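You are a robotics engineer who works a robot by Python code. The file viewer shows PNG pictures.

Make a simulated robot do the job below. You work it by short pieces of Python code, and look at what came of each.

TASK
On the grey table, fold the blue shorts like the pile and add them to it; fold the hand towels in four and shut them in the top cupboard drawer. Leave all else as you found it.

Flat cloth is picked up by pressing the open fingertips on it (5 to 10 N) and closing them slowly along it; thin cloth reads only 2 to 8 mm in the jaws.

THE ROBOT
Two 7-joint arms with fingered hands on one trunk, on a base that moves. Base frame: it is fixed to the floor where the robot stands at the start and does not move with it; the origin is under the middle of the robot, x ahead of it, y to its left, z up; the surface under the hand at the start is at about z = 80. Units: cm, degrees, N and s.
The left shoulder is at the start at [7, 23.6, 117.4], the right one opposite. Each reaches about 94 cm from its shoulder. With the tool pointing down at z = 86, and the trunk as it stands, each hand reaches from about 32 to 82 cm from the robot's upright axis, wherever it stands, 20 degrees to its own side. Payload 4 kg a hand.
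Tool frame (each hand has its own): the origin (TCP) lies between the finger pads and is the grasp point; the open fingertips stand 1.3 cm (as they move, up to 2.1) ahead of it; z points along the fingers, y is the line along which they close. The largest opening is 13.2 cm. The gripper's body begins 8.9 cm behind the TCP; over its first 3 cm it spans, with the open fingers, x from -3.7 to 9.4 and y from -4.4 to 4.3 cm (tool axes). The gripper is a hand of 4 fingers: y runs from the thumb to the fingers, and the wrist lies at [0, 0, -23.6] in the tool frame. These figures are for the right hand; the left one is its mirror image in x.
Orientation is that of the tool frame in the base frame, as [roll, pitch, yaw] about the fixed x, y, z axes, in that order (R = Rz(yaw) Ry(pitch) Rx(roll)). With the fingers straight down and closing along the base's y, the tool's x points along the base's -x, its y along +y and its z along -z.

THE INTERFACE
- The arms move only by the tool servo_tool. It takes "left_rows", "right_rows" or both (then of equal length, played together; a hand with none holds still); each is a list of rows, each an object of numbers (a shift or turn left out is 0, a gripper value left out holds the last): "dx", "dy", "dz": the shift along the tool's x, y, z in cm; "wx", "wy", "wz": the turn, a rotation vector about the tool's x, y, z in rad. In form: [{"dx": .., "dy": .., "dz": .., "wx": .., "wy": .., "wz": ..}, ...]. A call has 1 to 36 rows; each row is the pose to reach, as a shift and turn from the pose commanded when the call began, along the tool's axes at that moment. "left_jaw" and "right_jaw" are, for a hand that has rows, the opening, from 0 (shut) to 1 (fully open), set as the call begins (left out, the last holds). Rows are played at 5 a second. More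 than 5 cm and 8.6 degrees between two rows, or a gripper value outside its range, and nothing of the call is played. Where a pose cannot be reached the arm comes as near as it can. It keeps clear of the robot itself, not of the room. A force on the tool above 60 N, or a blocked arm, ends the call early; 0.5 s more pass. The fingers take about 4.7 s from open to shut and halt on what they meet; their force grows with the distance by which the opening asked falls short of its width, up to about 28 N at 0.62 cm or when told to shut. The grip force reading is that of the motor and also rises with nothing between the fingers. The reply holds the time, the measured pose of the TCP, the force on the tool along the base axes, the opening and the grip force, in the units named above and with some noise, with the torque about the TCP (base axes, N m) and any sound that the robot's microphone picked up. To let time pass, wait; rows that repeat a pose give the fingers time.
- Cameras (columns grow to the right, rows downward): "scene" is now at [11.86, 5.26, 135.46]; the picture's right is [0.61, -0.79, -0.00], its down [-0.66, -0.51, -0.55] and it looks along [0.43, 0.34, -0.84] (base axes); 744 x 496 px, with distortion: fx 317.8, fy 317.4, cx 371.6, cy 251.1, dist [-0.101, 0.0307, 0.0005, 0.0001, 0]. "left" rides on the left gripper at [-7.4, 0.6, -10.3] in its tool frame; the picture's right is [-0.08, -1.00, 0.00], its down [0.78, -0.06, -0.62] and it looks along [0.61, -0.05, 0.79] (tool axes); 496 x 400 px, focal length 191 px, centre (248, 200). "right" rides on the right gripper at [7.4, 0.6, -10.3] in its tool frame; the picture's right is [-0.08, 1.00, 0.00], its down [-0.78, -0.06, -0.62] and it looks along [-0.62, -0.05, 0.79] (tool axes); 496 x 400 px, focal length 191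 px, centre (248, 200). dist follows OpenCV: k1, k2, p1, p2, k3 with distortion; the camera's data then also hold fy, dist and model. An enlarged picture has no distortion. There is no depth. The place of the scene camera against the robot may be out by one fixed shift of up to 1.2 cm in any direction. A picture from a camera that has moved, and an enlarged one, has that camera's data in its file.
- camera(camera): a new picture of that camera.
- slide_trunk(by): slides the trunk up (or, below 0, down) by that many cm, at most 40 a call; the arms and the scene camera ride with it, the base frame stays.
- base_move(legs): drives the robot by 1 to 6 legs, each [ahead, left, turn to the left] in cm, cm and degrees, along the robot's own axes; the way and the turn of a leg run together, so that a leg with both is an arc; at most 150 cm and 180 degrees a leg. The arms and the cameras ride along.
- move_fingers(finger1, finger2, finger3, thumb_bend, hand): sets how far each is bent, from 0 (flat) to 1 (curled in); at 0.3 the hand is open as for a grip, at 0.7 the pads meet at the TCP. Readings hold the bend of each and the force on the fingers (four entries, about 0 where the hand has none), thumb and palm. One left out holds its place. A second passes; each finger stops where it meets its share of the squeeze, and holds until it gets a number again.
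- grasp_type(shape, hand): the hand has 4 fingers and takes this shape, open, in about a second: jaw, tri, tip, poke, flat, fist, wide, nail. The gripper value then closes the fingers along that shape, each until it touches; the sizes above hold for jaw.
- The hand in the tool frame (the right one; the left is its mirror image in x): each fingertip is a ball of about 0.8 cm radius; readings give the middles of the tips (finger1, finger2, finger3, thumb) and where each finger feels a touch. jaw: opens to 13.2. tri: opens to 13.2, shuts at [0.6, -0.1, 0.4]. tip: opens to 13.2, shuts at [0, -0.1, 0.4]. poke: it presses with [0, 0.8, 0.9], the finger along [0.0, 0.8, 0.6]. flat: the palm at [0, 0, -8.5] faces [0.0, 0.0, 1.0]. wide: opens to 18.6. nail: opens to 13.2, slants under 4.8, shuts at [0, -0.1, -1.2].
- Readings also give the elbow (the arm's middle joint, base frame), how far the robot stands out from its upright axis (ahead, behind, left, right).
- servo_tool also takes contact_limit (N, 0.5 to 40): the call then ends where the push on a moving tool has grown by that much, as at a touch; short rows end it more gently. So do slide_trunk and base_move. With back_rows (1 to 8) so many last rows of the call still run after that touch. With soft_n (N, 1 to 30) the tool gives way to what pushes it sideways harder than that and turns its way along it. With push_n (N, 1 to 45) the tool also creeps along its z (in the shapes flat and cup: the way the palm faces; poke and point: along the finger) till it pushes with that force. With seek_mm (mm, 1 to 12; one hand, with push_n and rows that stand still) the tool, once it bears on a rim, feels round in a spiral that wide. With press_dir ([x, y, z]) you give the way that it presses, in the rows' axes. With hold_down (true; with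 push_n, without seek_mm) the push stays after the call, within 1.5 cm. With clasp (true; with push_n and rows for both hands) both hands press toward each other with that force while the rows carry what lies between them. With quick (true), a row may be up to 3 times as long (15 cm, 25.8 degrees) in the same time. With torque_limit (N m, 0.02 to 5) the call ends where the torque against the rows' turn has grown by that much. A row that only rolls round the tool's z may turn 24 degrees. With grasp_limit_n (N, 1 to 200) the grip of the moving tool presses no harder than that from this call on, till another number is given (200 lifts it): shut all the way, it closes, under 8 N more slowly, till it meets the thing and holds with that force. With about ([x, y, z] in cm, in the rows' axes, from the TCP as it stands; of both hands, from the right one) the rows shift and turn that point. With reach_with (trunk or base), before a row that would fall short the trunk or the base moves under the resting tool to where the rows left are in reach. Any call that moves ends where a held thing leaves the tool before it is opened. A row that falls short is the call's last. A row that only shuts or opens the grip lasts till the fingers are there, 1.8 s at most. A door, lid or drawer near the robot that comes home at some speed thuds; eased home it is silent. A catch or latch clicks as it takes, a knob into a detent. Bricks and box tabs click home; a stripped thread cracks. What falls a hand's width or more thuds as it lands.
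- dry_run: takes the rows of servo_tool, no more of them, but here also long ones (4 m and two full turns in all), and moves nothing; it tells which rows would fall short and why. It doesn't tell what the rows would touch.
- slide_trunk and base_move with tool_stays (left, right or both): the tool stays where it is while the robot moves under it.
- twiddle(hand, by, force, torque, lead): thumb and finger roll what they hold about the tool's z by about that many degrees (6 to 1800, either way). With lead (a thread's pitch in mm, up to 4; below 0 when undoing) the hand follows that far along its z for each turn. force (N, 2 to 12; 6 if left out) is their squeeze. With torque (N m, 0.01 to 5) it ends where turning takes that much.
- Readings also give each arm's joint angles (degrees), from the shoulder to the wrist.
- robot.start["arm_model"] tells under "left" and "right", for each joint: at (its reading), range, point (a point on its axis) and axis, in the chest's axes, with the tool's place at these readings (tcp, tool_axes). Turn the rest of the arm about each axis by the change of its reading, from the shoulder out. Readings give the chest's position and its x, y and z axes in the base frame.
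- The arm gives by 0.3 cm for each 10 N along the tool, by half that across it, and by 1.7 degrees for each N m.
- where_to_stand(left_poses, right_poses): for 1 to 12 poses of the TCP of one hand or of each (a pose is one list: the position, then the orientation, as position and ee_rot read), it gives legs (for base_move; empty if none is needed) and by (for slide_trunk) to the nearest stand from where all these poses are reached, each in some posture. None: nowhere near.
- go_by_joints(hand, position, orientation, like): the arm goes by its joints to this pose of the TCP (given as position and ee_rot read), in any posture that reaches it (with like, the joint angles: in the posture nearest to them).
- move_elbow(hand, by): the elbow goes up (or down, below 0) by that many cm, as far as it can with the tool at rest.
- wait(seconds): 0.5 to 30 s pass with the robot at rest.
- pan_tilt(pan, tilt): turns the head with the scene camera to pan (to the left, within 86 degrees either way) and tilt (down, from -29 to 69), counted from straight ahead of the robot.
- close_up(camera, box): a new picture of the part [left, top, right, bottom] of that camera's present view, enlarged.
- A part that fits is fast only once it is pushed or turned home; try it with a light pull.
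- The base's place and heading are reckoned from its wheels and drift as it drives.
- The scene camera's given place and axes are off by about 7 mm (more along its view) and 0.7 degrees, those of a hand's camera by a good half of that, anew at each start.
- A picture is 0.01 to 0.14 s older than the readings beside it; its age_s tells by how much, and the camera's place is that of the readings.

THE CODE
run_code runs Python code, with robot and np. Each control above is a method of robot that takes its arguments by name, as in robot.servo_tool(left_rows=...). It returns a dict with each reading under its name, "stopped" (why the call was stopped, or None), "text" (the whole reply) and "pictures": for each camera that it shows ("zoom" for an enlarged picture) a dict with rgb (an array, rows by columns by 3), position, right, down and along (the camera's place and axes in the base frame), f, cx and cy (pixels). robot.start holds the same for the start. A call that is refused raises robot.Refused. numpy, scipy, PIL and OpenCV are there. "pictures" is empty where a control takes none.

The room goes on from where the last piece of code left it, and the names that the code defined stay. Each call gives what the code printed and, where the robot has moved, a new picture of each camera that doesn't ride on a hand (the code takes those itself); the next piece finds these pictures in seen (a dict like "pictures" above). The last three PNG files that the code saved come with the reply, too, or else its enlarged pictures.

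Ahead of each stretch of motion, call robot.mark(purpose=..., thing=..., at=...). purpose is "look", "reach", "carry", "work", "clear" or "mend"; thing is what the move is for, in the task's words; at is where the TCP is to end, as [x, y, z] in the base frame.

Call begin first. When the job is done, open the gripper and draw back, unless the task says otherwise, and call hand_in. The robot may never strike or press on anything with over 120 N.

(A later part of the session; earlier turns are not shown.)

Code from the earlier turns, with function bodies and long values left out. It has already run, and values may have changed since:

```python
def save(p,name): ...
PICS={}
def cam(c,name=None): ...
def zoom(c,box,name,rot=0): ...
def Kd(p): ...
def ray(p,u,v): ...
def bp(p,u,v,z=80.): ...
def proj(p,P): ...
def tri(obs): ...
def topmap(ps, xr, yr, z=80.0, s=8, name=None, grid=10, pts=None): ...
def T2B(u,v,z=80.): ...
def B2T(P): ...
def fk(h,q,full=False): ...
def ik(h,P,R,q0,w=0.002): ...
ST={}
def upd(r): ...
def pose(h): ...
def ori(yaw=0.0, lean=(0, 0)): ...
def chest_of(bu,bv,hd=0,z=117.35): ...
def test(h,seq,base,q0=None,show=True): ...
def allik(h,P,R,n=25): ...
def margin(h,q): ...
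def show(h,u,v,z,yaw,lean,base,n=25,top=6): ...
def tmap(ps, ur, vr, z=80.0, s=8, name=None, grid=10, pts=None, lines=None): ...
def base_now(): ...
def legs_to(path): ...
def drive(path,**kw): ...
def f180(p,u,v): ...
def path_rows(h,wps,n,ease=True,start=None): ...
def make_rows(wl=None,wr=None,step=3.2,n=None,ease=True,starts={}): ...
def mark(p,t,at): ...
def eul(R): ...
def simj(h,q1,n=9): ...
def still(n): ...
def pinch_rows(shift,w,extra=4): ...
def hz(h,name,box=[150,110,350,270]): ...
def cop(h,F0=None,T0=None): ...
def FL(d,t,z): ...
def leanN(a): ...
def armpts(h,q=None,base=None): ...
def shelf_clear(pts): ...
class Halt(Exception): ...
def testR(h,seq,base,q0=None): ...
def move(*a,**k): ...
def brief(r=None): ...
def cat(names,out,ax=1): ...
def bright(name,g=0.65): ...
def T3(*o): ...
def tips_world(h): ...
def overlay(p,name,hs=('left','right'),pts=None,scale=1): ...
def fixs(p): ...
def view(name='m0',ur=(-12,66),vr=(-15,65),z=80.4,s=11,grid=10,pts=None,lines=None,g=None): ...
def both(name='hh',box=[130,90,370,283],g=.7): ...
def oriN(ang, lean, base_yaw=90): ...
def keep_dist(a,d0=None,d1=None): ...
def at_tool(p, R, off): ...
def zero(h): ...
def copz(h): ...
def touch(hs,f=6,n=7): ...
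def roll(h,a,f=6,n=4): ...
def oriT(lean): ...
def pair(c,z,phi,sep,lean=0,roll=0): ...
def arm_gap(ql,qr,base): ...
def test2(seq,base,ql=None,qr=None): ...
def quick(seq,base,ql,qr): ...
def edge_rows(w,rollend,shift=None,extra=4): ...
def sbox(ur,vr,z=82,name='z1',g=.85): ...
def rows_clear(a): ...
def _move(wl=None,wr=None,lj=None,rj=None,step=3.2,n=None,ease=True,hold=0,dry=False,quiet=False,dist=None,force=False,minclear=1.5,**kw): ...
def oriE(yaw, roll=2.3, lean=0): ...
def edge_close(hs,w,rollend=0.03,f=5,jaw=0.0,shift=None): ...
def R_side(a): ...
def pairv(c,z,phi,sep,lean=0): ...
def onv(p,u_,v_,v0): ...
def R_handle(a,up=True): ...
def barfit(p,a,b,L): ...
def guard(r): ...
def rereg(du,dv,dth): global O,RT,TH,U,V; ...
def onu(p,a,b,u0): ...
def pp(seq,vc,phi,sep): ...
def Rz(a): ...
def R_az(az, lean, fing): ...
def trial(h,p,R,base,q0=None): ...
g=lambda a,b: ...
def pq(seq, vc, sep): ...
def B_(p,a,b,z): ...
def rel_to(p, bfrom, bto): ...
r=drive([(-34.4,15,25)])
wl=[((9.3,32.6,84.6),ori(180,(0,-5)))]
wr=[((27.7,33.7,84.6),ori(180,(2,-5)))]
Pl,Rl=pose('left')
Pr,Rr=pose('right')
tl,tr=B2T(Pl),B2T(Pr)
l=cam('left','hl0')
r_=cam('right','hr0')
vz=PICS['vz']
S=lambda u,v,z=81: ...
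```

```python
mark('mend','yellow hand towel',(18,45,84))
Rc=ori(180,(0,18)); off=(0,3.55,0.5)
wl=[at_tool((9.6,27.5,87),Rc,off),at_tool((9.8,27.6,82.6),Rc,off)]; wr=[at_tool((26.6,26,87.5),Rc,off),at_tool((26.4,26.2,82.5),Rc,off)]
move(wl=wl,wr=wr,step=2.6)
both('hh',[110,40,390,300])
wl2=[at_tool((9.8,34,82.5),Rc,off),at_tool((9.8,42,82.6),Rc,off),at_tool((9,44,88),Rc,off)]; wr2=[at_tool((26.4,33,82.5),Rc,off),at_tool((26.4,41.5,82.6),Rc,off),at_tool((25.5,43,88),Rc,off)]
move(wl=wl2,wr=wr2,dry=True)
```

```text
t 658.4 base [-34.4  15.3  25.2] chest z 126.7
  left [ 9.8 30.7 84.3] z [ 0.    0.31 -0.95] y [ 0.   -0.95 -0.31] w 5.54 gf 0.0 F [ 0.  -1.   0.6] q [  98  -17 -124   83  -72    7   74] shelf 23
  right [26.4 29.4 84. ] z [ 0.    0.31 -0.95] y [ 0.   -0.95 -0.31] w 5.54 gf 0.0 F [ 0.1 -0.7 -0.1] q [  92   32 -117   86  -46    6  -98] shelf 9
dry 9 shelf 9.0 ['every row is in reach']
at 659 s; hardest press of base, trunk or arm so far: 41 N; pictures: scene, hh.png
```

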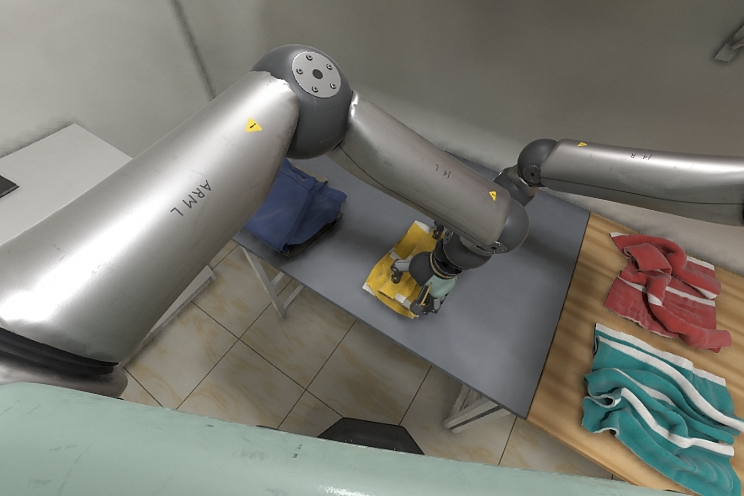

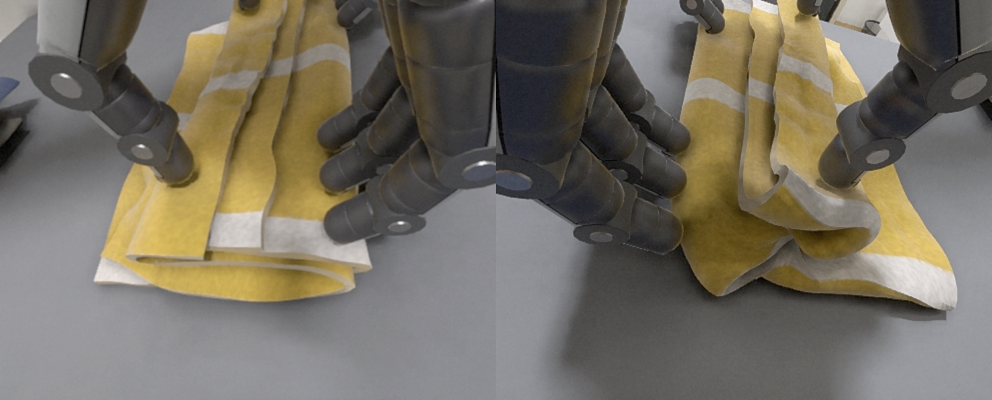

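```python
Rc2=ori(180,(0,27))
wl2=[at_tool((9.8,32,82.9),Rc2,off),at_tool((9.8,41.5,82.8),Rc2,off),at_tool((8.5,44,89),Rc,off)]; wr2=[at_tool((26.4,31,82.8),Rc2,off),at_tool((26.4,41,82.8),Rc2,off),at_tool((25.5,43,89),Rc,off)]
move(wl=wl2,wr=wr2,step=1.8)
l=cam('left','hl0'); r_=cam('right','hr0'); bright('hl0',.7); bright('hr0',.7)
view('m0',(-2,38),(10,55),z=81,s=18,grid=5,g=.75)
```

```text
t 662.8 base [-34.4  15.3  25.2] chest z 126.8
  left [ 8.4 47.3 90.6] z [-0.    0.31 -0.95] y [-0.   -0.95 -0.31] w 5.51 gf 0.0 F [-0.9  0.  -1.1] q [ 110    6 -128  100  -68    6   64] shelf 21
  right [25.5 46.2 90.6] z [-0.    0.31 -0.95] y [-0.   -0.95 -0.31] w 5.54 gf 0.1 F [ 0.1 -0.7 -0.2] q [  94    6 -112   61  -54   16  -93] shelf 9
at 663 s; hardest press of base, trunk or arm so far: 41 N; pictures: scene, hl0.png, hr0.png, m0.png
```

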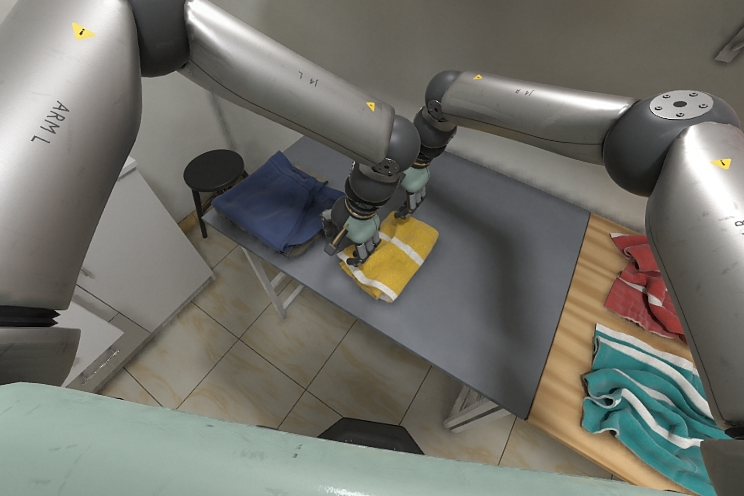

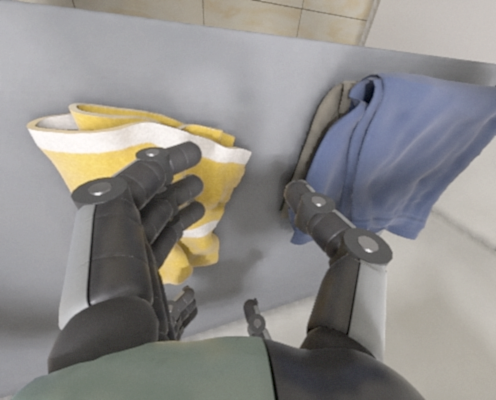

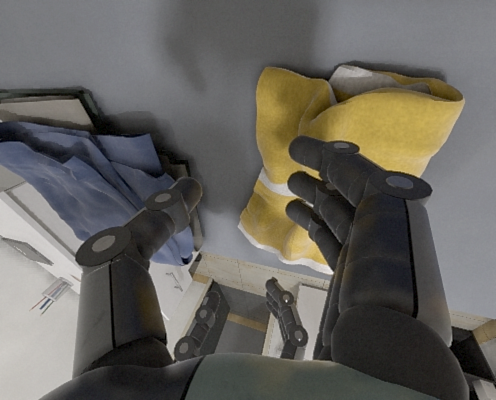

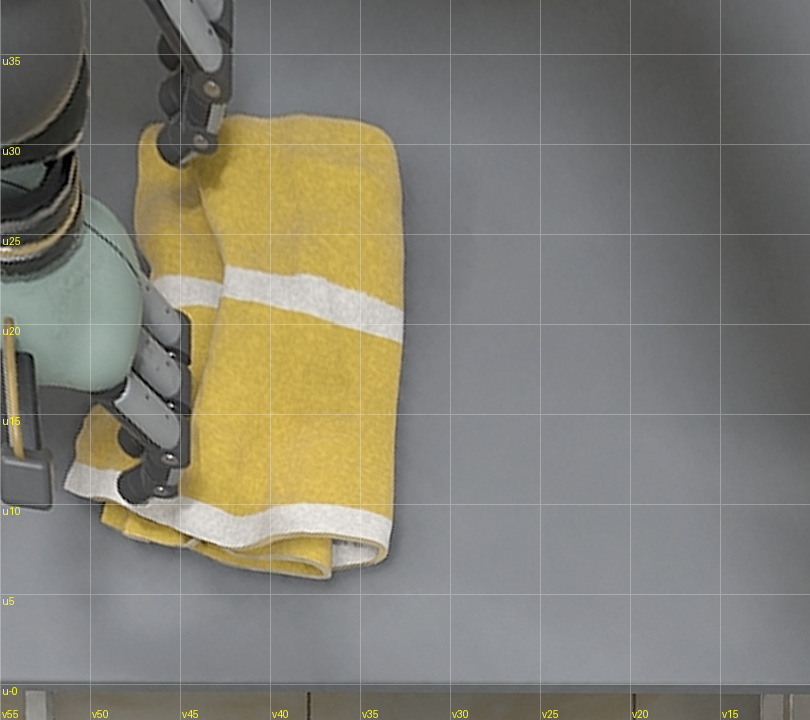

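```python
sbox((3,16),(31,53),82,'z0',.6)
a=zoom('left',[15,70,270,200],'z1'); bright('z1',.9)
b=zoom('right',[230,40,480,200],'z2'); bright('z2',.6)
```

```text
at 663 s; hardest press of base, trunk or arm so far: 41 N; pictures: z0.png, z1.png, z2.png
```

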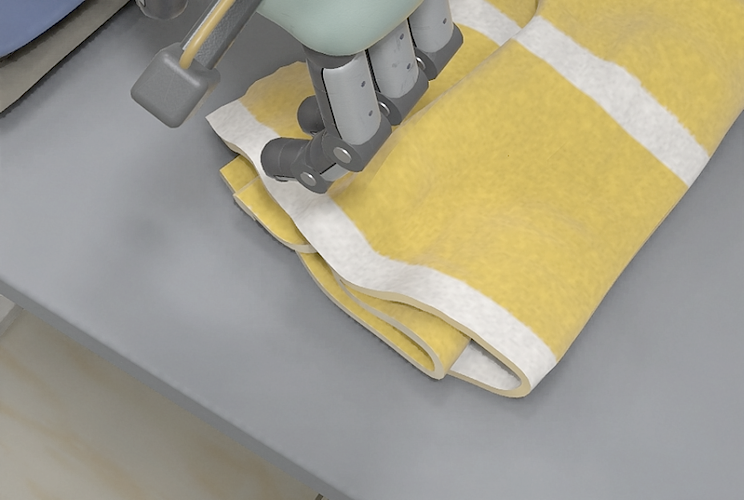

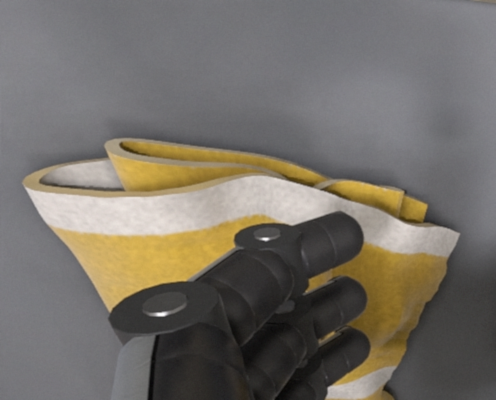

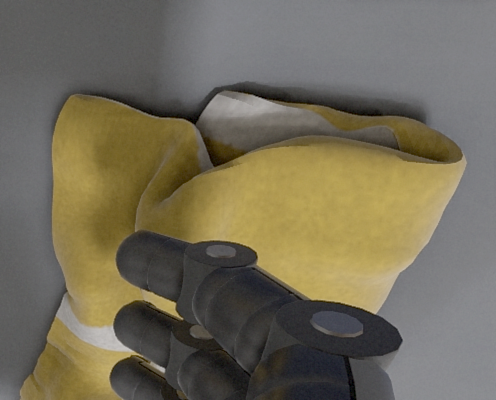

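```python
B1=(-48,27.5,0); bn=base_now()
mark('mend','yellow hand towel',(11,51,82))
hl_=rel_to((10.5,51,92.5),bn,B1); hr_=rel_to((7,14,102),bn,B1); print(hl_,hr_)
wl=[((8.5,54,94),ori(120)),(hl_,ori(35+25))]; wr=[((23,36,96),ori(150,(0,15))),(hr_,ori(90+25,(-12,28)))]
move(wl=wl,wr=wr,lj=0.25,rj=0.3)
r=drive([B1]); guard(r)
l=cam('left','hl0'); z=zoom('left',[130,40,370,260],'z1'); bright('z1',.9); z0=sbox((3,20),(38,58),82,'z0',.6)
```

```text
(np.float64(8.521917950482187), np.float64(61.484890045079126), 92.5) (np.float64(21.108857054758804), np.float64(26.51606158335864), 102)
t 668.1 base [-34.4  15.3  25.2] chest z 126.7
  left [ 8.6 61.5 92.5] z [-0. -0. -1.] y [-0.87  0.5   0.  ] w 3.17 gf 0.0 F [-0.5  0.  -1.1] q [ 109   32 -126   90  -64   16  -89] shelf 20
  right [ 21.1  26.5 102. ] z [-0.2   0.47 -0.86] y [-0.91 -0.42 -0.02] w 3.99 gf 0.1 F [-0.  -0.6 -0.2] q [ 95  49 -92 102 -65  20 -32] shelf 2
t 670.4 base [-47.3  27.5  -1. ] chest z 126.7
  left [11.1 50.4 92.6] z [-0.  0. -1.] y [-0.56  0.83  0.  ] w 3.17 gf 0.0 F [-0.3  0.3 -1.4] q [ 109   32 -126   90  -64   16  -89] shelf 18
  right [  7.1  13.4 102.1] z [ 0.03  0.5  -0.86] y [-1.    0.02 -0.02] w 3.99 gf 0.0 F [-0.3 -0.4 -0.4] q [ 95  49 -92 102 -65  20 -32] shelf 22
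at 670 s; hardest press of base, trunk or arm so far: 41 N; pictures: scene, hl0.png, z1.png, z0.png
```

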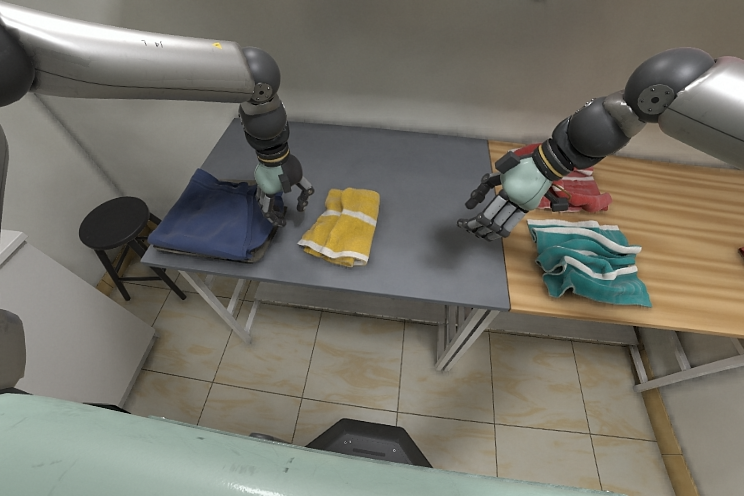

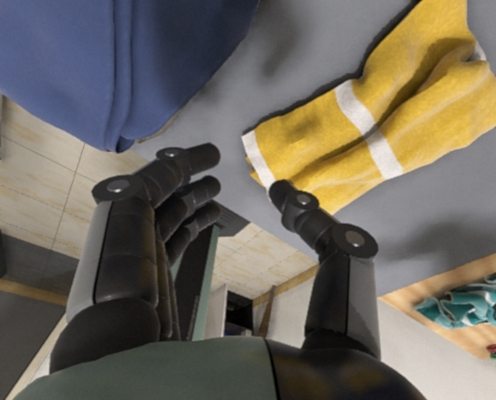

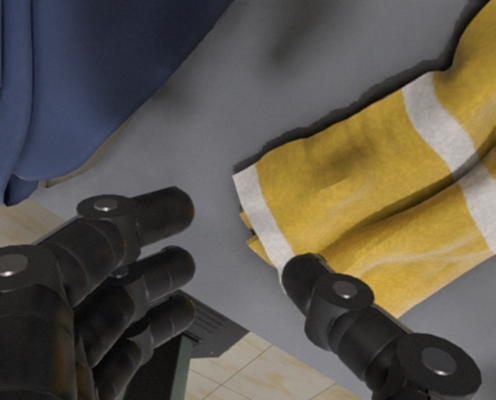

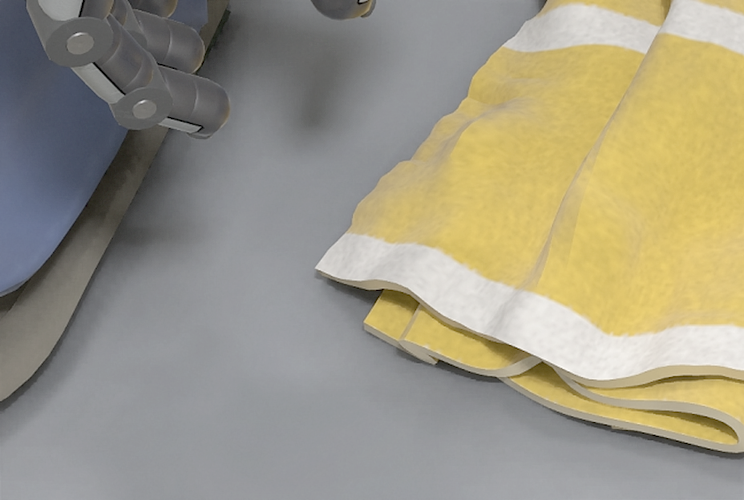

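```python
print('white',T3((z,233,175),(z0,316,269)),'in1',T3((z,239,214),(z0,364,326)),'in2',T3((z,247,243),(z0,401,343)))
print('white in',T3((z,256,164),(z0,350,234)),'stripe',T3((z,403,87),(z0,506,46)))
print([B2T(bp(z,*a,81)).round(1) for a in[(233,175),(256,164),(290,140),(330,128)]])
```

```text
white (array([10.5, 50.6, 81.1]), array([0.1, 0.1])) in1 (array([ 8.6, 48.6, 81. ]), array([0.1, 0.1])) in2 (array([ 7.6, 47. , 81.8]), array([0.2, 0.2]))
white in (array([11.9, 49.9, 81.1]), array([0.2, 0.2])) stripe (array([20.1, 46.4, 81.4]), array([0.2, 0.2]))
[array([10.4, 50.7, 81. ]), array([11.8, 50. , 81. ]), array([14.2, 49.3, 81. ]), array([16.1, 48. , 81. ])]
at 670 s; hardest press of base, trunk or arm so far: 41 N; pictures: none, as the robot has not moved
```

```python
RC=oriE(35,6)
move(wl=[((11.7,49.7,86),RC),((11.7,49.7,82.5),RC)],lj=0.3,step=2.4,quiet=True)
touch(('left',),6,6)
z=zoom('left',[130,60,370,280],'z1'); bright('z1',.9)
```

```text
t 673.9 base [-47.3  27.5  -1. ] chest z 126.7
  left [11.8 49.6 81.8] z [ 0.06 -0.09 -0.99] y [-0.57  0.81 -0.11] w 3.96 gf 0.0 F [-1.9  0.8  5.2] q [  96   34 -127   85  -51    7  -91] shelf 24
  right [  7.1  13.3 102. ] z [ 0.03  0.51 -0.86] y [-1.    0.02 -0.02] w 3.99 gf 0.0 F [-0.4 -0.6  0. ] q [ 95  49 -92 102 -65  20 -32] shelf 22
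   | left_touch: [[-1.85, 2.7, 1.53], [0.18, 2.82, 1.32], [2.62, 2.72, 1.4], -]
left cop (array([ 0.9,  0.6, -6.5]), array([-6.,  7.,  0.]), np.float64(0.8), np.float64(0.9)) [[-2.28, 2.81, 0.54], [0.02, 2.78, 0.5], [2.31, 2.74, 0.47], [0.03, -2.98, 0.37]]
at 674 s; hardest press of base, trunk or arm so far: 41 N; pictures: scene, z1.png
```

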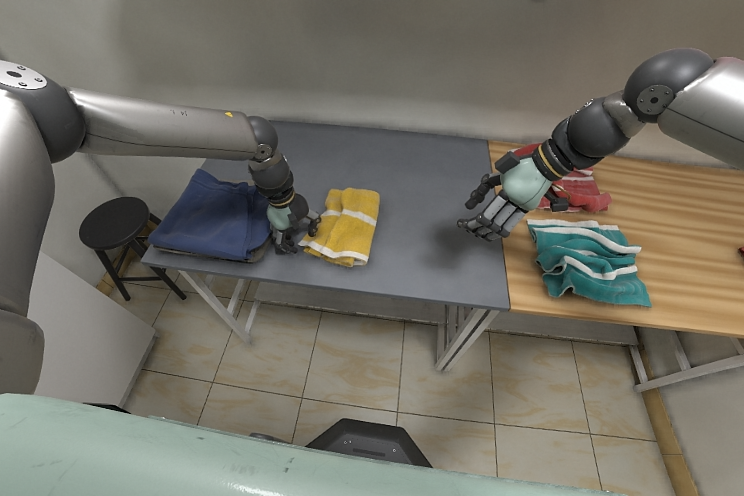

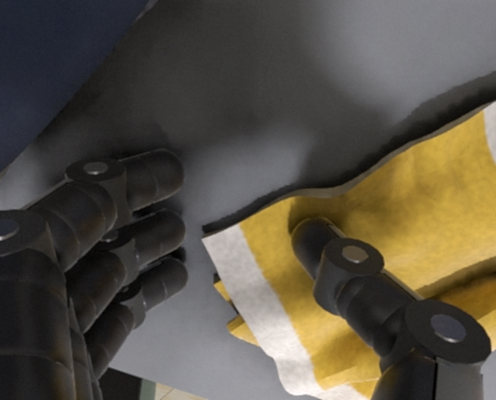

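```python
edge_close(('left',),4.0,rollend=0.08,f=5,jaw=0.01)
Pl,Rl=pose('left'); tl=B2T(Pl)
move(wl=[((tl[0],tl[1]-2,88),oriE(45,5))],n=5)
z=zoom('left',[110,60,390,300],'z1'); bright('z1',.9); z0=sbox((2,24),(32,56),84,'z0',.6)
```

```text
t 676.6 base [-47.3  27.5  -1.1] chest z 126.7
  left [12.9 48.1 81.8] z [ 0.11 -0.15 -0.98] y [-0.56  0.81 -0.19] w 0.0 gf 27.8 F [ 0.1 -0.   2.8] q [  95   35 -125   86  -47    6  -92] shelf 24
  right [  7.1  13.3 102. ] z [ 0.03  0.51 -0.86] y [-1.    0.02 -0.02] w 3.99 gf 0.0 F [-0.4 -0.5 -0.2] q [ 95  49 -92 102 -65  20 -32] shelf 22
left [[-2.3, -0.7, 0.2], [0.01, 0.88, 0.59], [2.31, 0.13, 0.36], [-0.09, -0.86, 0.31]]
t 678.5 base [-47.3  27.5  -1.1] chest z 126.7
  left [12.8 46.1 87.8] z [ 0.06 -0.06 -1.  ] y [-0.7   0.7  -0.09] w 0.0 gf 28.0 F [-0.3  0.  -1.2] q [ 100   31 -121   87  -60    9  -78] shelf 20
  right [  7.1  13.3 102. ] z [ 0.03  0.51 -0.86] y [-1.    0.02 -0.02] w 3.99 gf 0.0 F [-0.2 -0.5  0. ] q [ 95  49 -92 102 -65  20 -32] shelf 22
at 678 s; hardest press of base, trunk or arm so far: 41 N; pictures: scene, z1.png, z0.png
```

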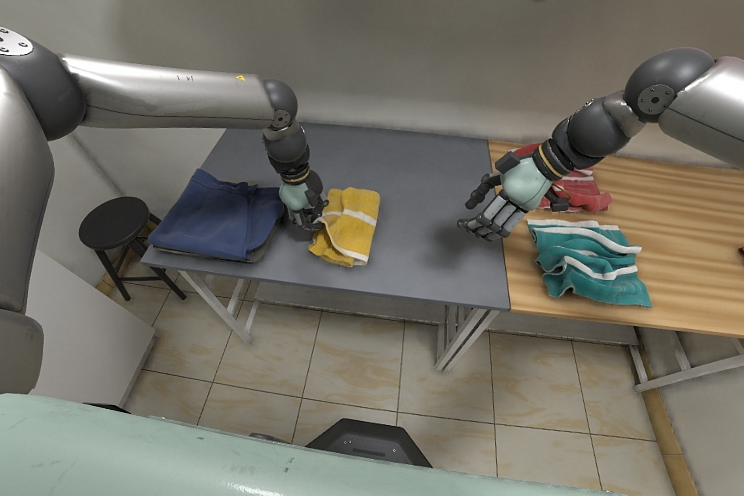

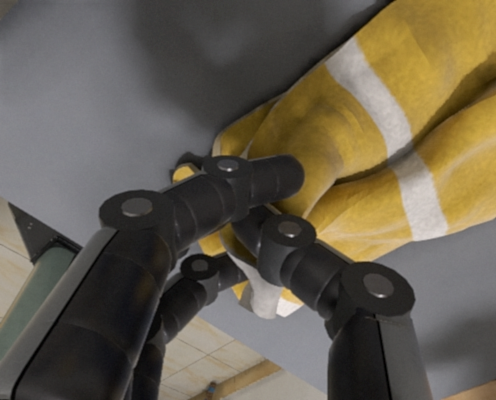

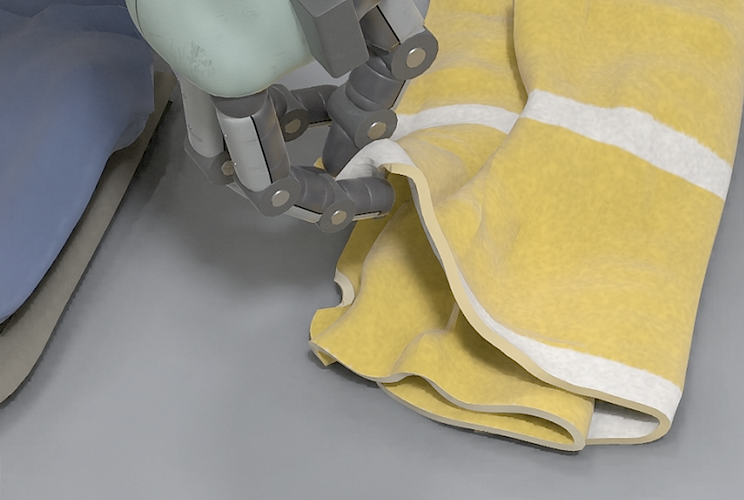

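```python
mark('work','yellow hand towel',(12,39,122))
wl=[((14,42,104),ori(75,(12,-8))),((12,39,122),ori(95,(35,-25)))]
move(wl=wl,wr=[((7,20,103),R_az(90,68,90))],step=2.6,hold=3)
zr=zoom('right',[110,80,390,330],'z1',180); bright('z1',.6)
z0=fixs(zoom('scene',[250,50,470,280],'z0')); bright('z0',.6); l0=cam('left','l0')
```

```text
t 682.5 base [-47.3  27.5  -1.1] chest z 126.7
  left [ 12.1  39.  121.9] z [ 0.55 -0.4  -0.73] y [-0.83 -0.2  -0.52] w 0.0 gf 28.1 F [-0.4  1.2 -1.6] q [121  52 -94 117 -63   3 -12] shelf 18
  right [  7.  20. 103.] z [-0.    0.93 -0.38] y [-1.  0.  0.] w 3.99 gf 0.1 F [-0.6 -0.5  0. ] q [ 72  55 -82  99 -34  37 -35] shelf 27
at 686 s; hardest press of base, trunk or arm so far: 41 N; pictures: scene, z1.png, z0.png, l0.png
```

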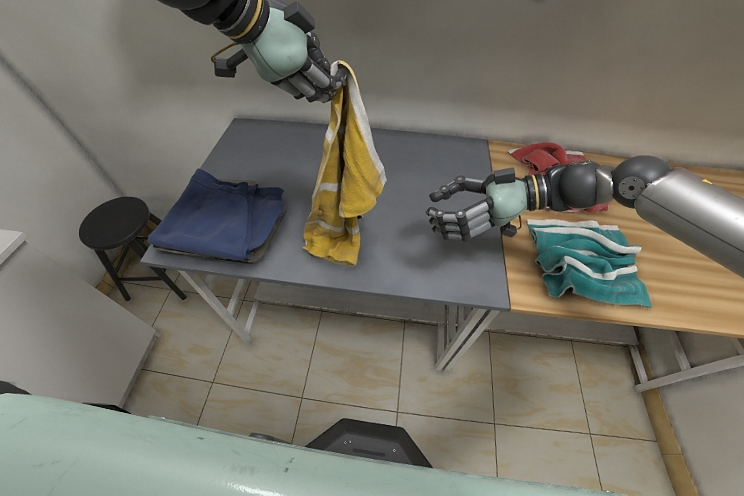

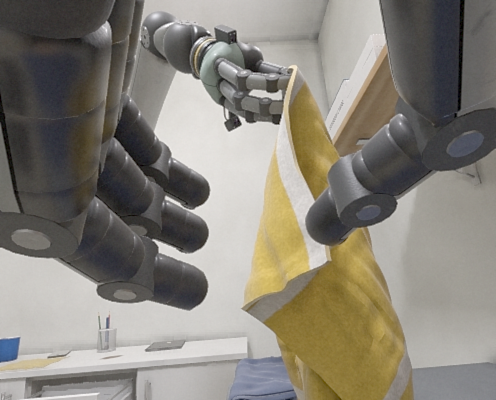

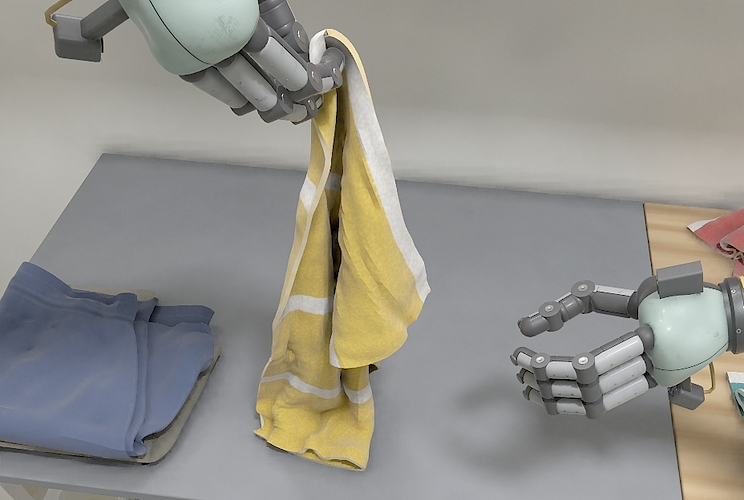

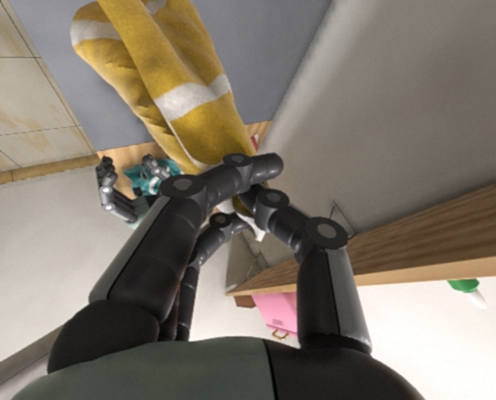

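```python
print('corner',T3((z0,430,291),(zr,*g(330,259))),'white in',T3((z0,423,302),(zr,*g(310,268))),'flap end',T3((z0,335,366),(zr,*g(245,307))))
print('edge up',T3((z0,400,215),(zr,*g(305,180))),T3((z0,425,265),(zr,*g(324,235))))
```

```text
corner (array([ 13. ,  29.3, 102.2]), array([0.2, 0.2])) white in (array([ 11.7,  29.9, 101.8]), array([0.3, 0.3])) flap end (array([ 6.4, 37.3, 98.7]), array([0.3, 0.3]))
edge up (array([ 13. ,  32.5, 109.8]), array([0.6, 0.6])) (array([ 13.3,  30.1, 104.4]), array([0.6, 0.6]))
at 686 s; hardest press of base, trunk or arm so far: 41 N; pictures: none, as the robot has not moved
```

```python
mark('reach','yellow hand towel',(11.5,32,104))
Rg=R_az(113,70,90)
wr=[((14.0,25,106),R_az(110,70,90)),((11.5,32.1,104.0),Rg)]
move(wr=wr,step=2.2,rj=0.27)
zr=zoom('right',[110,80,390,330],'z1',180); bright('z1',.6)
z0=fixs(zoom('scene',[290,110,440,260],'z0')); bright('z0',.6)
```

```text
t 690.3 base [-47.3  27.5  -1.1] chest z 126.7
  left [ 12.   39.1 121.9] z [ 0.55 -0.4  -0.73] y [-0.83 -0.2  -0.52] w 0.0 gf 27.6 F [-0.1  1.1 -1.3] q [121  52 -94 117 -63   3 -12] shelf 18
  right [ 11.5  32.  104. ] z [-0.36  0.87 -0.35] y [-0.92 -0.39 -0.  ] w 3.66 gf 0.1 F [-0.6 -0.4 -0.2] q [ 85  21 -97  60 -42  65 -49] shelf 15
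at 691 s; hardest press of base, trunk or arm so far: 41 N; pictures: scene, z1.png, z0.png
```

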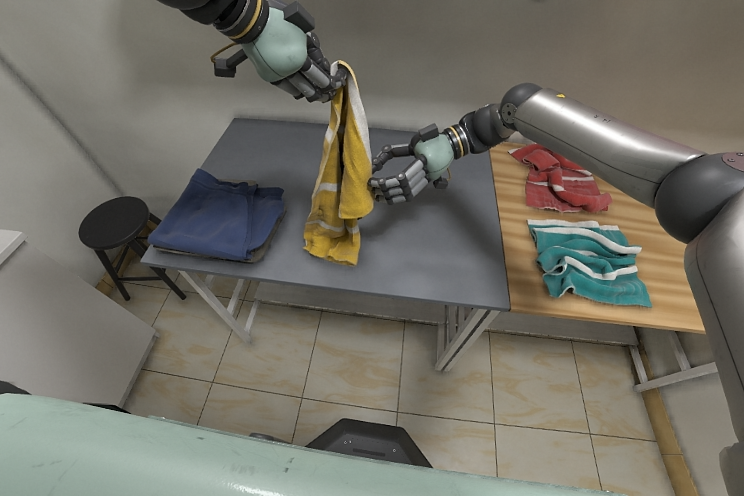

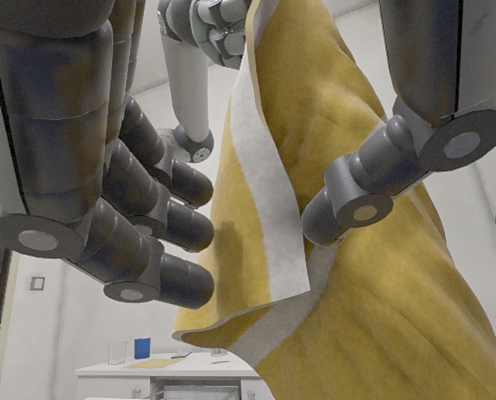

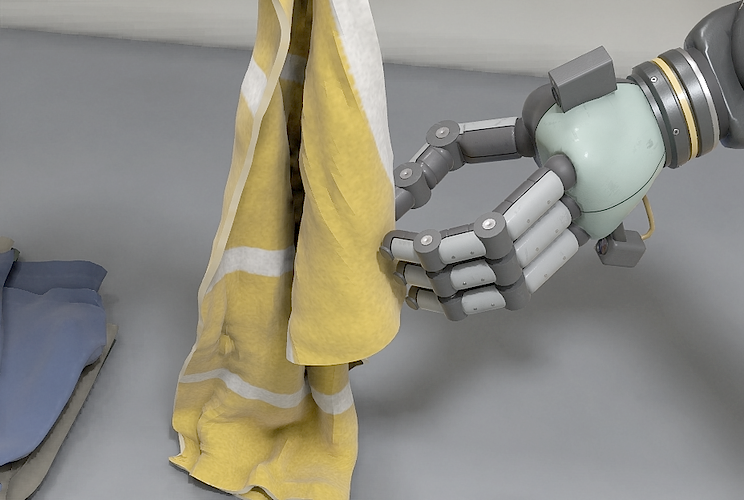

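```python
P,Rr=pose('right')
tool=lambda t:(Rr.T@(T2B(*t)-P)).round(1)
for zz in(101,101.5,102,102.5):
    t=B2T(bp(zr,*g(309,291),zz)); print(t.round(1),tool(t),np.linalg.norm(t-[12,39,122]).round(1))
print('flap end',T3((z0,290,362),(zr,*g(172,333))))
print('edge',T3((z0,384,90),(zr,*g(258,100))))
print([B2T(t).round(1) for t in tips_world('right')])
zoom('scene',[350,150,410,225],'z2'); bright('z2',.6)
```

```text
[ 13.9  30.3 101. ] [ 3.8 -1.6 -1.4] 22.8
[ 10.8  46.9 101.5] [-2.4 -5.1 13.9] 22.0
[  7.6  63.5 102. ] [-8.6 -8.6 29.3] 31.9
[  4.5  80.  102.5] [-14.8 -12.2  44.6] 46.1
flap end (array([ 4.4, 37.2, 99.7]), array([0.3, 0.3]))
edge (array([ 12.4,  33.4, 111.6]), array([0.9, 0.9]))
[array([  9.3,  30.8, 101.7]), array([  9. ,  31.5, 103.9]), array([  8.6,  32.2, 106. ]), array([ 13.9,  33.4, 104. ])]
at 691 s; hardest press of base, trunk or arm so far: 41 N; pictures: z2.png
```

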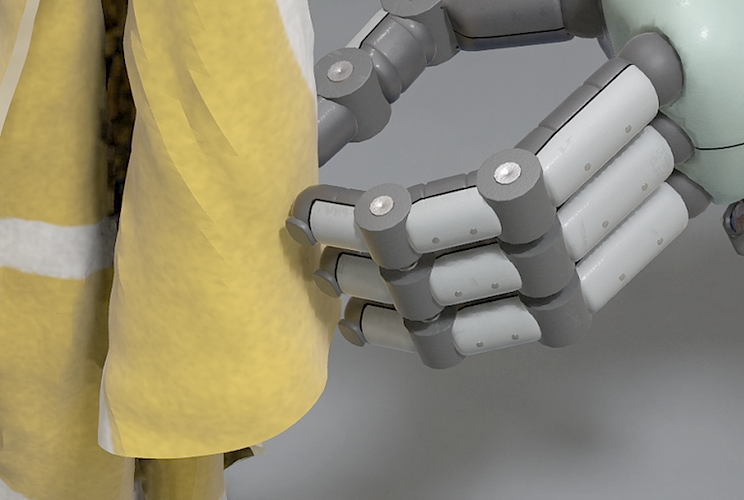

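```python
Pl,Rl=pose('left')
wl=[((13.2,38.6,122),Rz(-20)@Rl),((15.0,37,122.3),Rz(-42)@Rl)]; wr=[((11.8,31.8,104),R_az(117,70,90)),((11.8,32,104),R_az(120,70,90))]
move(wl=wl,wr=wr,n=9,hold=2)
zr=zoom('right',[110,80,390,330],'z1',180); bright('z1',.6)
z0=fixs(zoom('scene',[310,120,440,250],'z0')); bright('z0',.6)
```

```text
t 694.1 base [-47.3  27.5  -1.1] chest z 126.7
  left [ 15.   36.9 122.4] z [ 0.15 -0.67 -0.73] y [-0.75  0.4  -0.52] w 0.0 gf 28.7 F [ 0.4  0.8 -1.6] q [117  45 -97  89 -58  37 -63] shelf 14
  right [ 11.9  32.1 104. ] z [-0.47  0.81 -0.34] y [-0.87 -0.5  -0.  ] w 3.66 gf 0.1 F [-0.7 -0.6 -0.1] q [  89   12 -108   48  -39   79  -52] shelf 13
at 695 s; hardest press of base, trunk or arm so far: 41 N; pictures: scene, z1.png, z0.png
```

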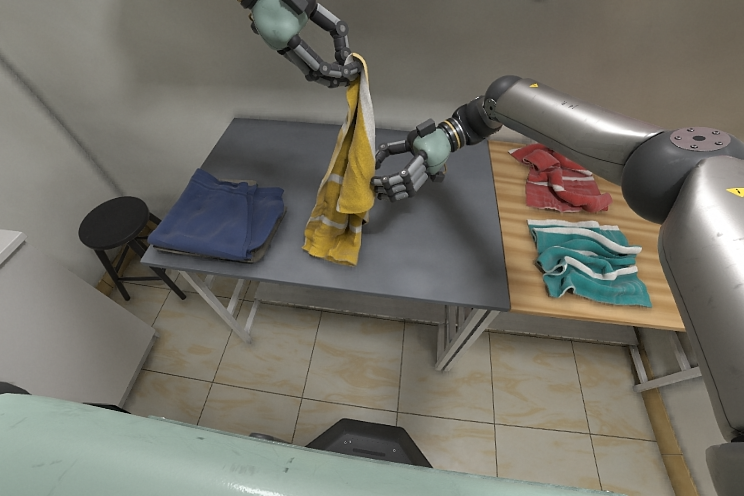

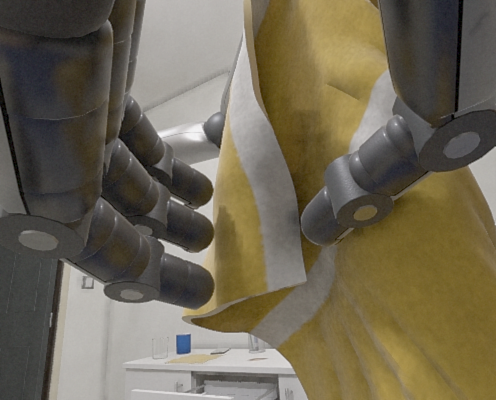

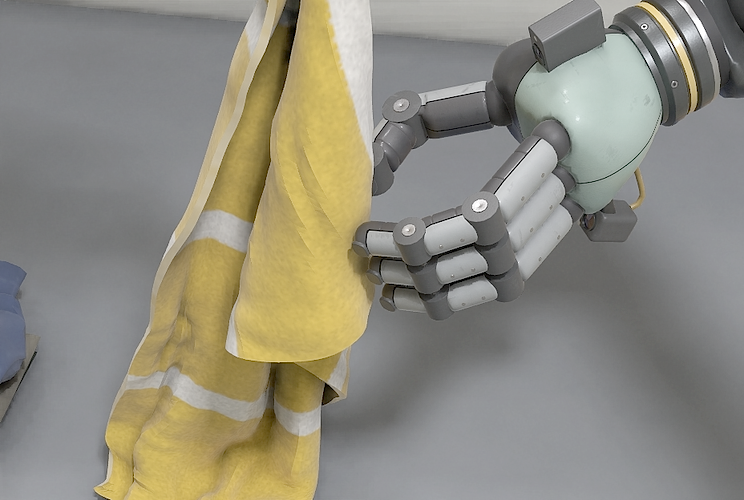

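```python
move(wr=[((12.5,26.5,106),R_az(108,70,90)),((10,22.5,105),R_az(98,70,90))],step=2.2,rj=0.36,hold=4)
zr=zoom('right',[110,80,390,330],'z1',180); bright('z1',.6)
z0=fixs(zoom('scene',[310,120,440,250],'z0')); bright('z0',.6)
```

```text
t 698.3 base [-47.3  27.5  -1.1] chest z 126.7
  left [ 15.   36.8 122.4] z [ 0.15 -0.67 -0.73] y [-0.75  0.4  -0.52] w 0.0 gf 27.9 F [ 0.6  1.4 -2. ] q [117  45 -97  89 -58  37 -63] shelf 14
  right [ 10.   22.5 105. ] z [-0.14  0.93 -0.34] y [-0.99 -0.14  0.01] w 4.82 gf 0.0 F [-0.5 -0.4 -0.2] q [ 77  44 -84  84 -41  49 -41] shelf 21
at 700 s; hardest press of base, trunk or arm so far: 41 N; pictures: scene, z1.png, z0.png
```

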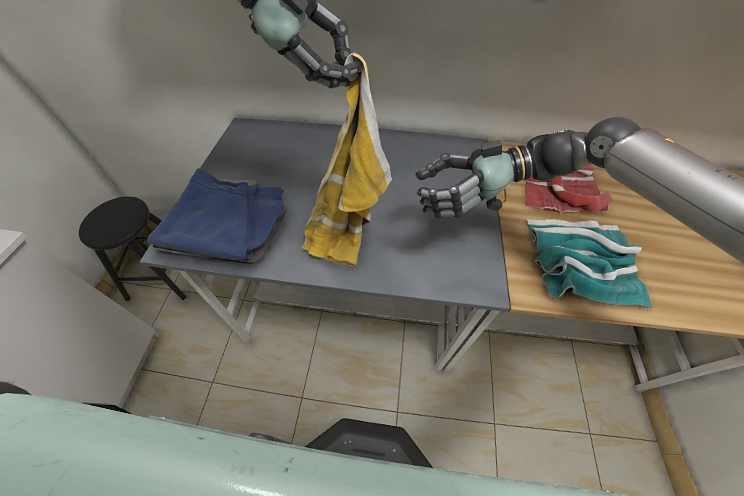

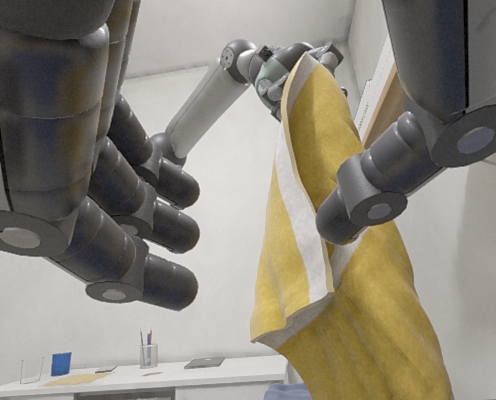

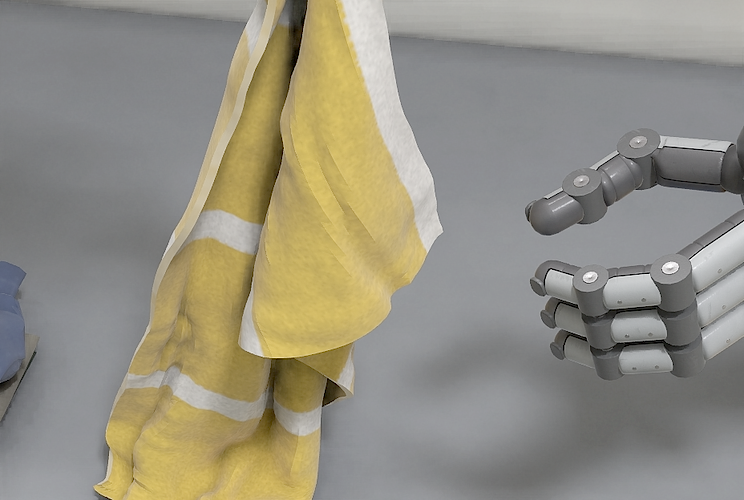

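```python
for n,a,b in [('corner',(442,231),(330,293)),('white in',(427,250),(309,305)),('kink',(391,293),(285,323)),('end',(262,355),(251,342)),('up',(433,180),(324,245)),('up2',(400,105),(302,175))]:
    print(n,T3((z0,*a),(zr,*g(*b))))
```

```text
corner (array([ 13.6,  28.1, 102.1]), array([0.2, 0.2]))
white in (array([ 12.4,  28.7, 101.7]), array([0.2, 0.2]))
kink (array([ 10.7,  30.3, 100.5]), array([0.1, 0.1]))
end (array([ 7.6, 36.7, 98.8]), array([0.4, 0.4]))
up (array([ 13.8,  28.8, 105. ]), array([0.3, 0.3]))
up2 (array([ 13.1,  30.5, 110.2]), array([0., 0.]))
at 700 s; hardest press of base, trunk or arm so far: 41 N; pictures: none, as the robot has not moved
```

```python
Rg=R_az(117,70,90)
wr=[((13.6,25.6,105.4),R_az(112,70,90)),((11.8,29.8,103.9),Rg)]
move(wr=wr,step=2.0)
zr=zoom('right',[110,80,390,330],'z1',180); bright('z1',.6)
z0=fixs(zoom('scene',[310,120,440,250],'z0')); bright('z0',.6)
```

```text
t 705.3 base [-47.3  27.5  -1.1] chest z 126.7
  left [ 15.   36.9 122.3] z [ 0.15 -0.67 -0.73] y [-0.75  0.4  -0.52] w 0.0 gf 27.9 F [ 0.2  1.1 -1.7] q [117  45 -97  89 -58  37 -63] shelf 14
  right [ 11.8  29.8 103.8] z [-0.42  0.84 -0.35] y [-0.89 -0.45  0.  ] w 4.82 gf 0.0 F [-0.4 -0.7 -0.2] q [  88   18 -105   54  -42   74  -53] shelf 14
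at 706 s; hardest press of base, trunk or arm so far: 41 N; pictures: scene, z1.png, z0.png
```

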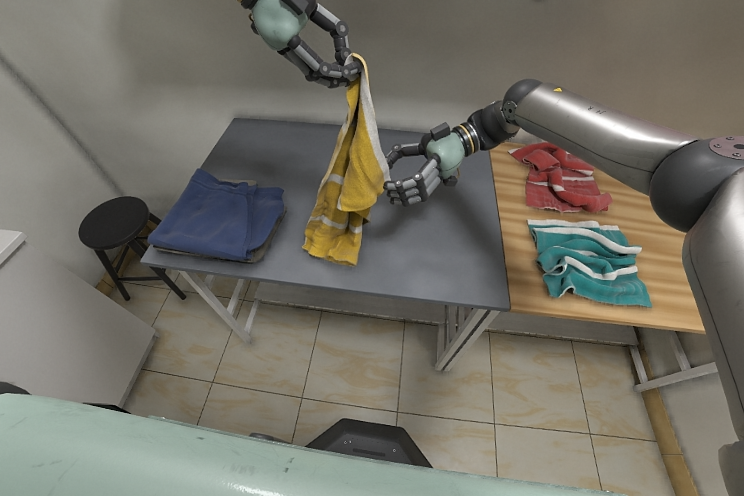

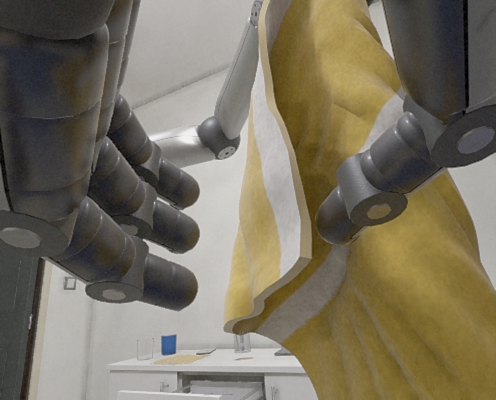

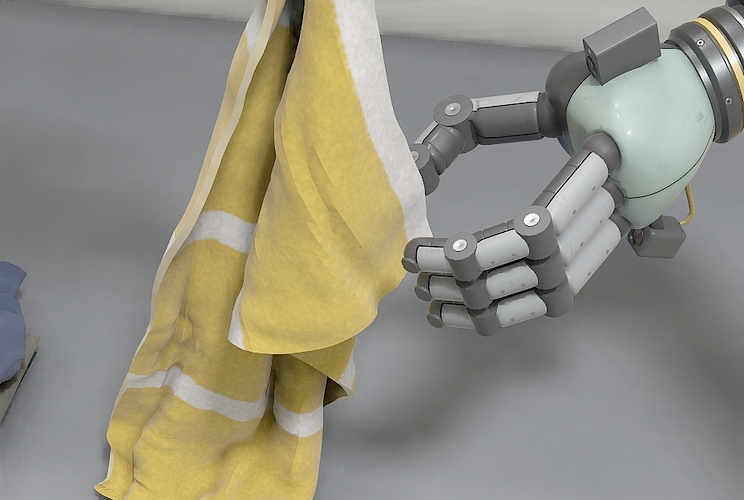

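```python
r=guard(upd(robot.servo_tool(right_rows=[dict(dz=0.3),dict(dz=0.6)]+[dict(dz=0.7)]*7,right_jaw=0.01))); brief(r); print(ST['right_fingertips'])
zr=zoom('right',[110,80,390,330],'z1',180); bright('z1',.6)
z0=fixs(zoom('scene',[310,120,440,250],'z0')); bright('z0',.6)
```

```text
t 708.0 base [-47.3  27.5  -1.1] chest z 126.7
  left [ 15.   36.9 122.3] z [ 0.15 -0.67 -0.73] y [-0.75  0.4  -0.52] w 0.0 gf 28.3 F [ 0.2  1.1 -1.7] q [117  45 -97  89 -58  37 -63] shelf 14
  right [ 11.5  30.4 103.6] z [-0.43  0.84 -0.35] y [-0.89 -0.45  0.  ] w 0.13 gf 0.1 F [-0.4 -0.7 -0.2] q [  88   18 -104   55  -42   73  -53] shelf 14
[[2.27, 0.58, 0.56], [-0.06, 0.73, 0.53], [-2.34, 0.41, 0.59], [0.01, -1.34, 0.38]]
at 708 s; hardest press of base, trunk or arm so far: 41 N; pictures: scene, z1.png, z0.png
```

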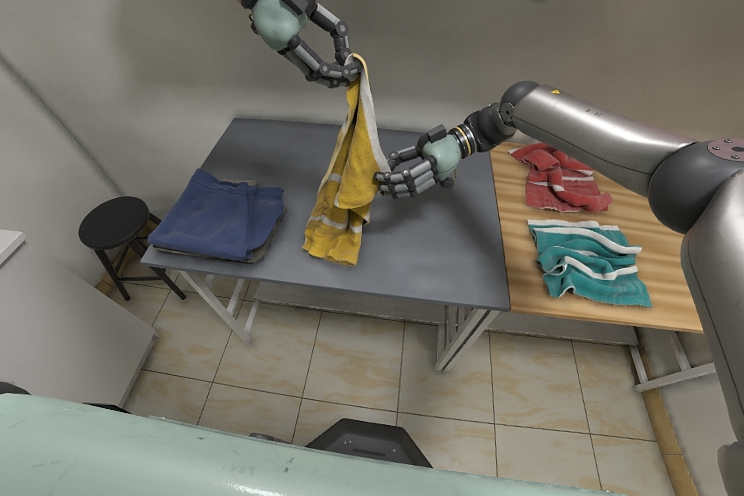

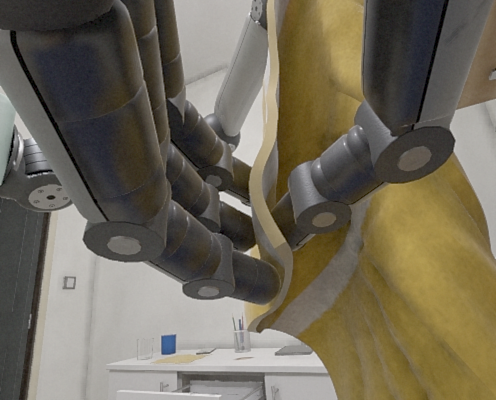

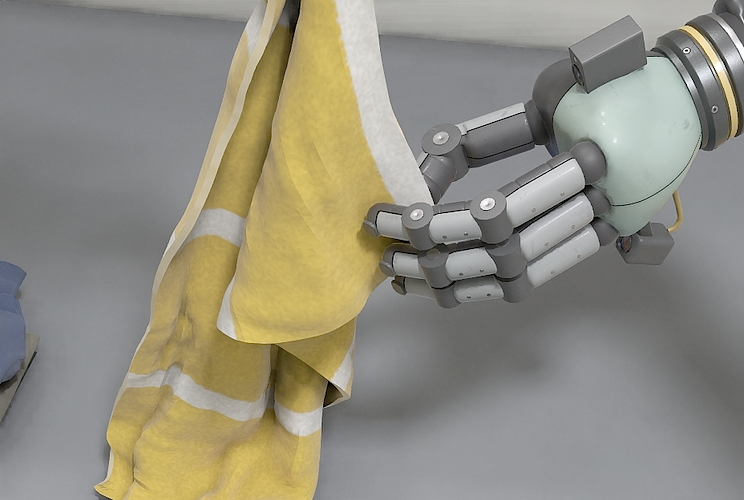

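```python
r=guard(upd(robot.servo_tool(right_rows=still(4),right_jaw=0.0))); brief(r); print(ST['right_fingertips'])
zr=zoom('right',[110,80,390,330],'z1',180); bright('z1',.6)
```

```text
t 709.3 base [-47.3  27.5  -1.1] chest z 126.7
  left [ 15.   36.9 122.3] z [ 0.15 -0.67 -0.73] y [-0.75  0.4  -0.52] w 0.0 gf 27.9 F [ 0.3  1.  -2.2] q [117  45 -97  89 -58  37 -63] shelf 14
  right [ 11.5  30.4 103.6] z [-0.43  0.84 -0.35] y [-0.89 -0.45  0.  ] w 0.0 gf 28.0 F [-0.4 -0.6  0.3] q [  88   18 -104   55  -42   73  -53] shelf 14
[[2.32, -1.22, -0.2], [0.0, 1.01, 0.68], [-2.39, -1.19, -0.06], [0.02, -0.52, 0.25]]
at 711 s; hardest press of base, trunk or arm so far: 41 N; pictures: scene, z1.png
```

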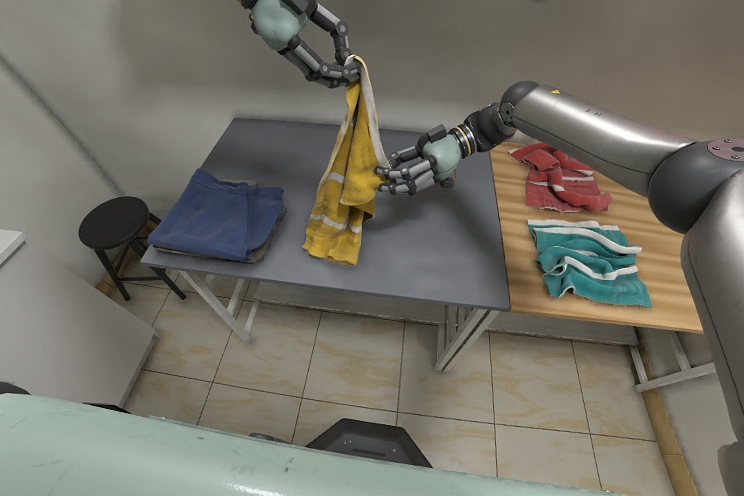

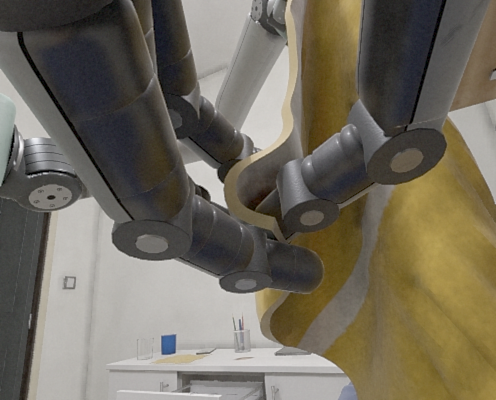

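```python
mark('work','yellow hand towel',(-6,27,129))
a,b=pair((7,27),130,90,20.8,lean=52); a2,b2=pair((-6.5,27),129.5,90,21.2,lean=42)
wl=[((13,38.5,124.5),ori(85,(30,-20))),a,a2]; wr=[((10,23.5,114.5),ori(100,(15,42))),b,b2]
move(wl=wl,wr=wr,step=2.6,hold=3)
z0=fixs(zoom('scene',[230,60,540,380],'z0')); bright('z0',.6); both('hh',[90,20,410,330])
```

```text
t 719.0 base [-47.3  27.5  -1.1] chest z 126.7
  left [ -6.5  37.7 129.6] z [ 0.67  0.   -0.75] y [-0.75  0.   -0.67] w 0.0 gf 28.2 F [-0.6  0.8 -0.9] q [162  32 -96 138 -78  24  18] shelf 34
  right [ -6.6  16.4 129.4] z [ 0.67 -0.   -0.74] y [-0.74  0.   -0.67] w 0.0 gf 27.6 F [-0.3 -0.1 -0.3] q [161  31 -96 138 -77  23  18] shelf 34
at 722 s; hardest press of base, trunk or arm so far: 41 N; pictures: scene, z0.png, hh.png
```

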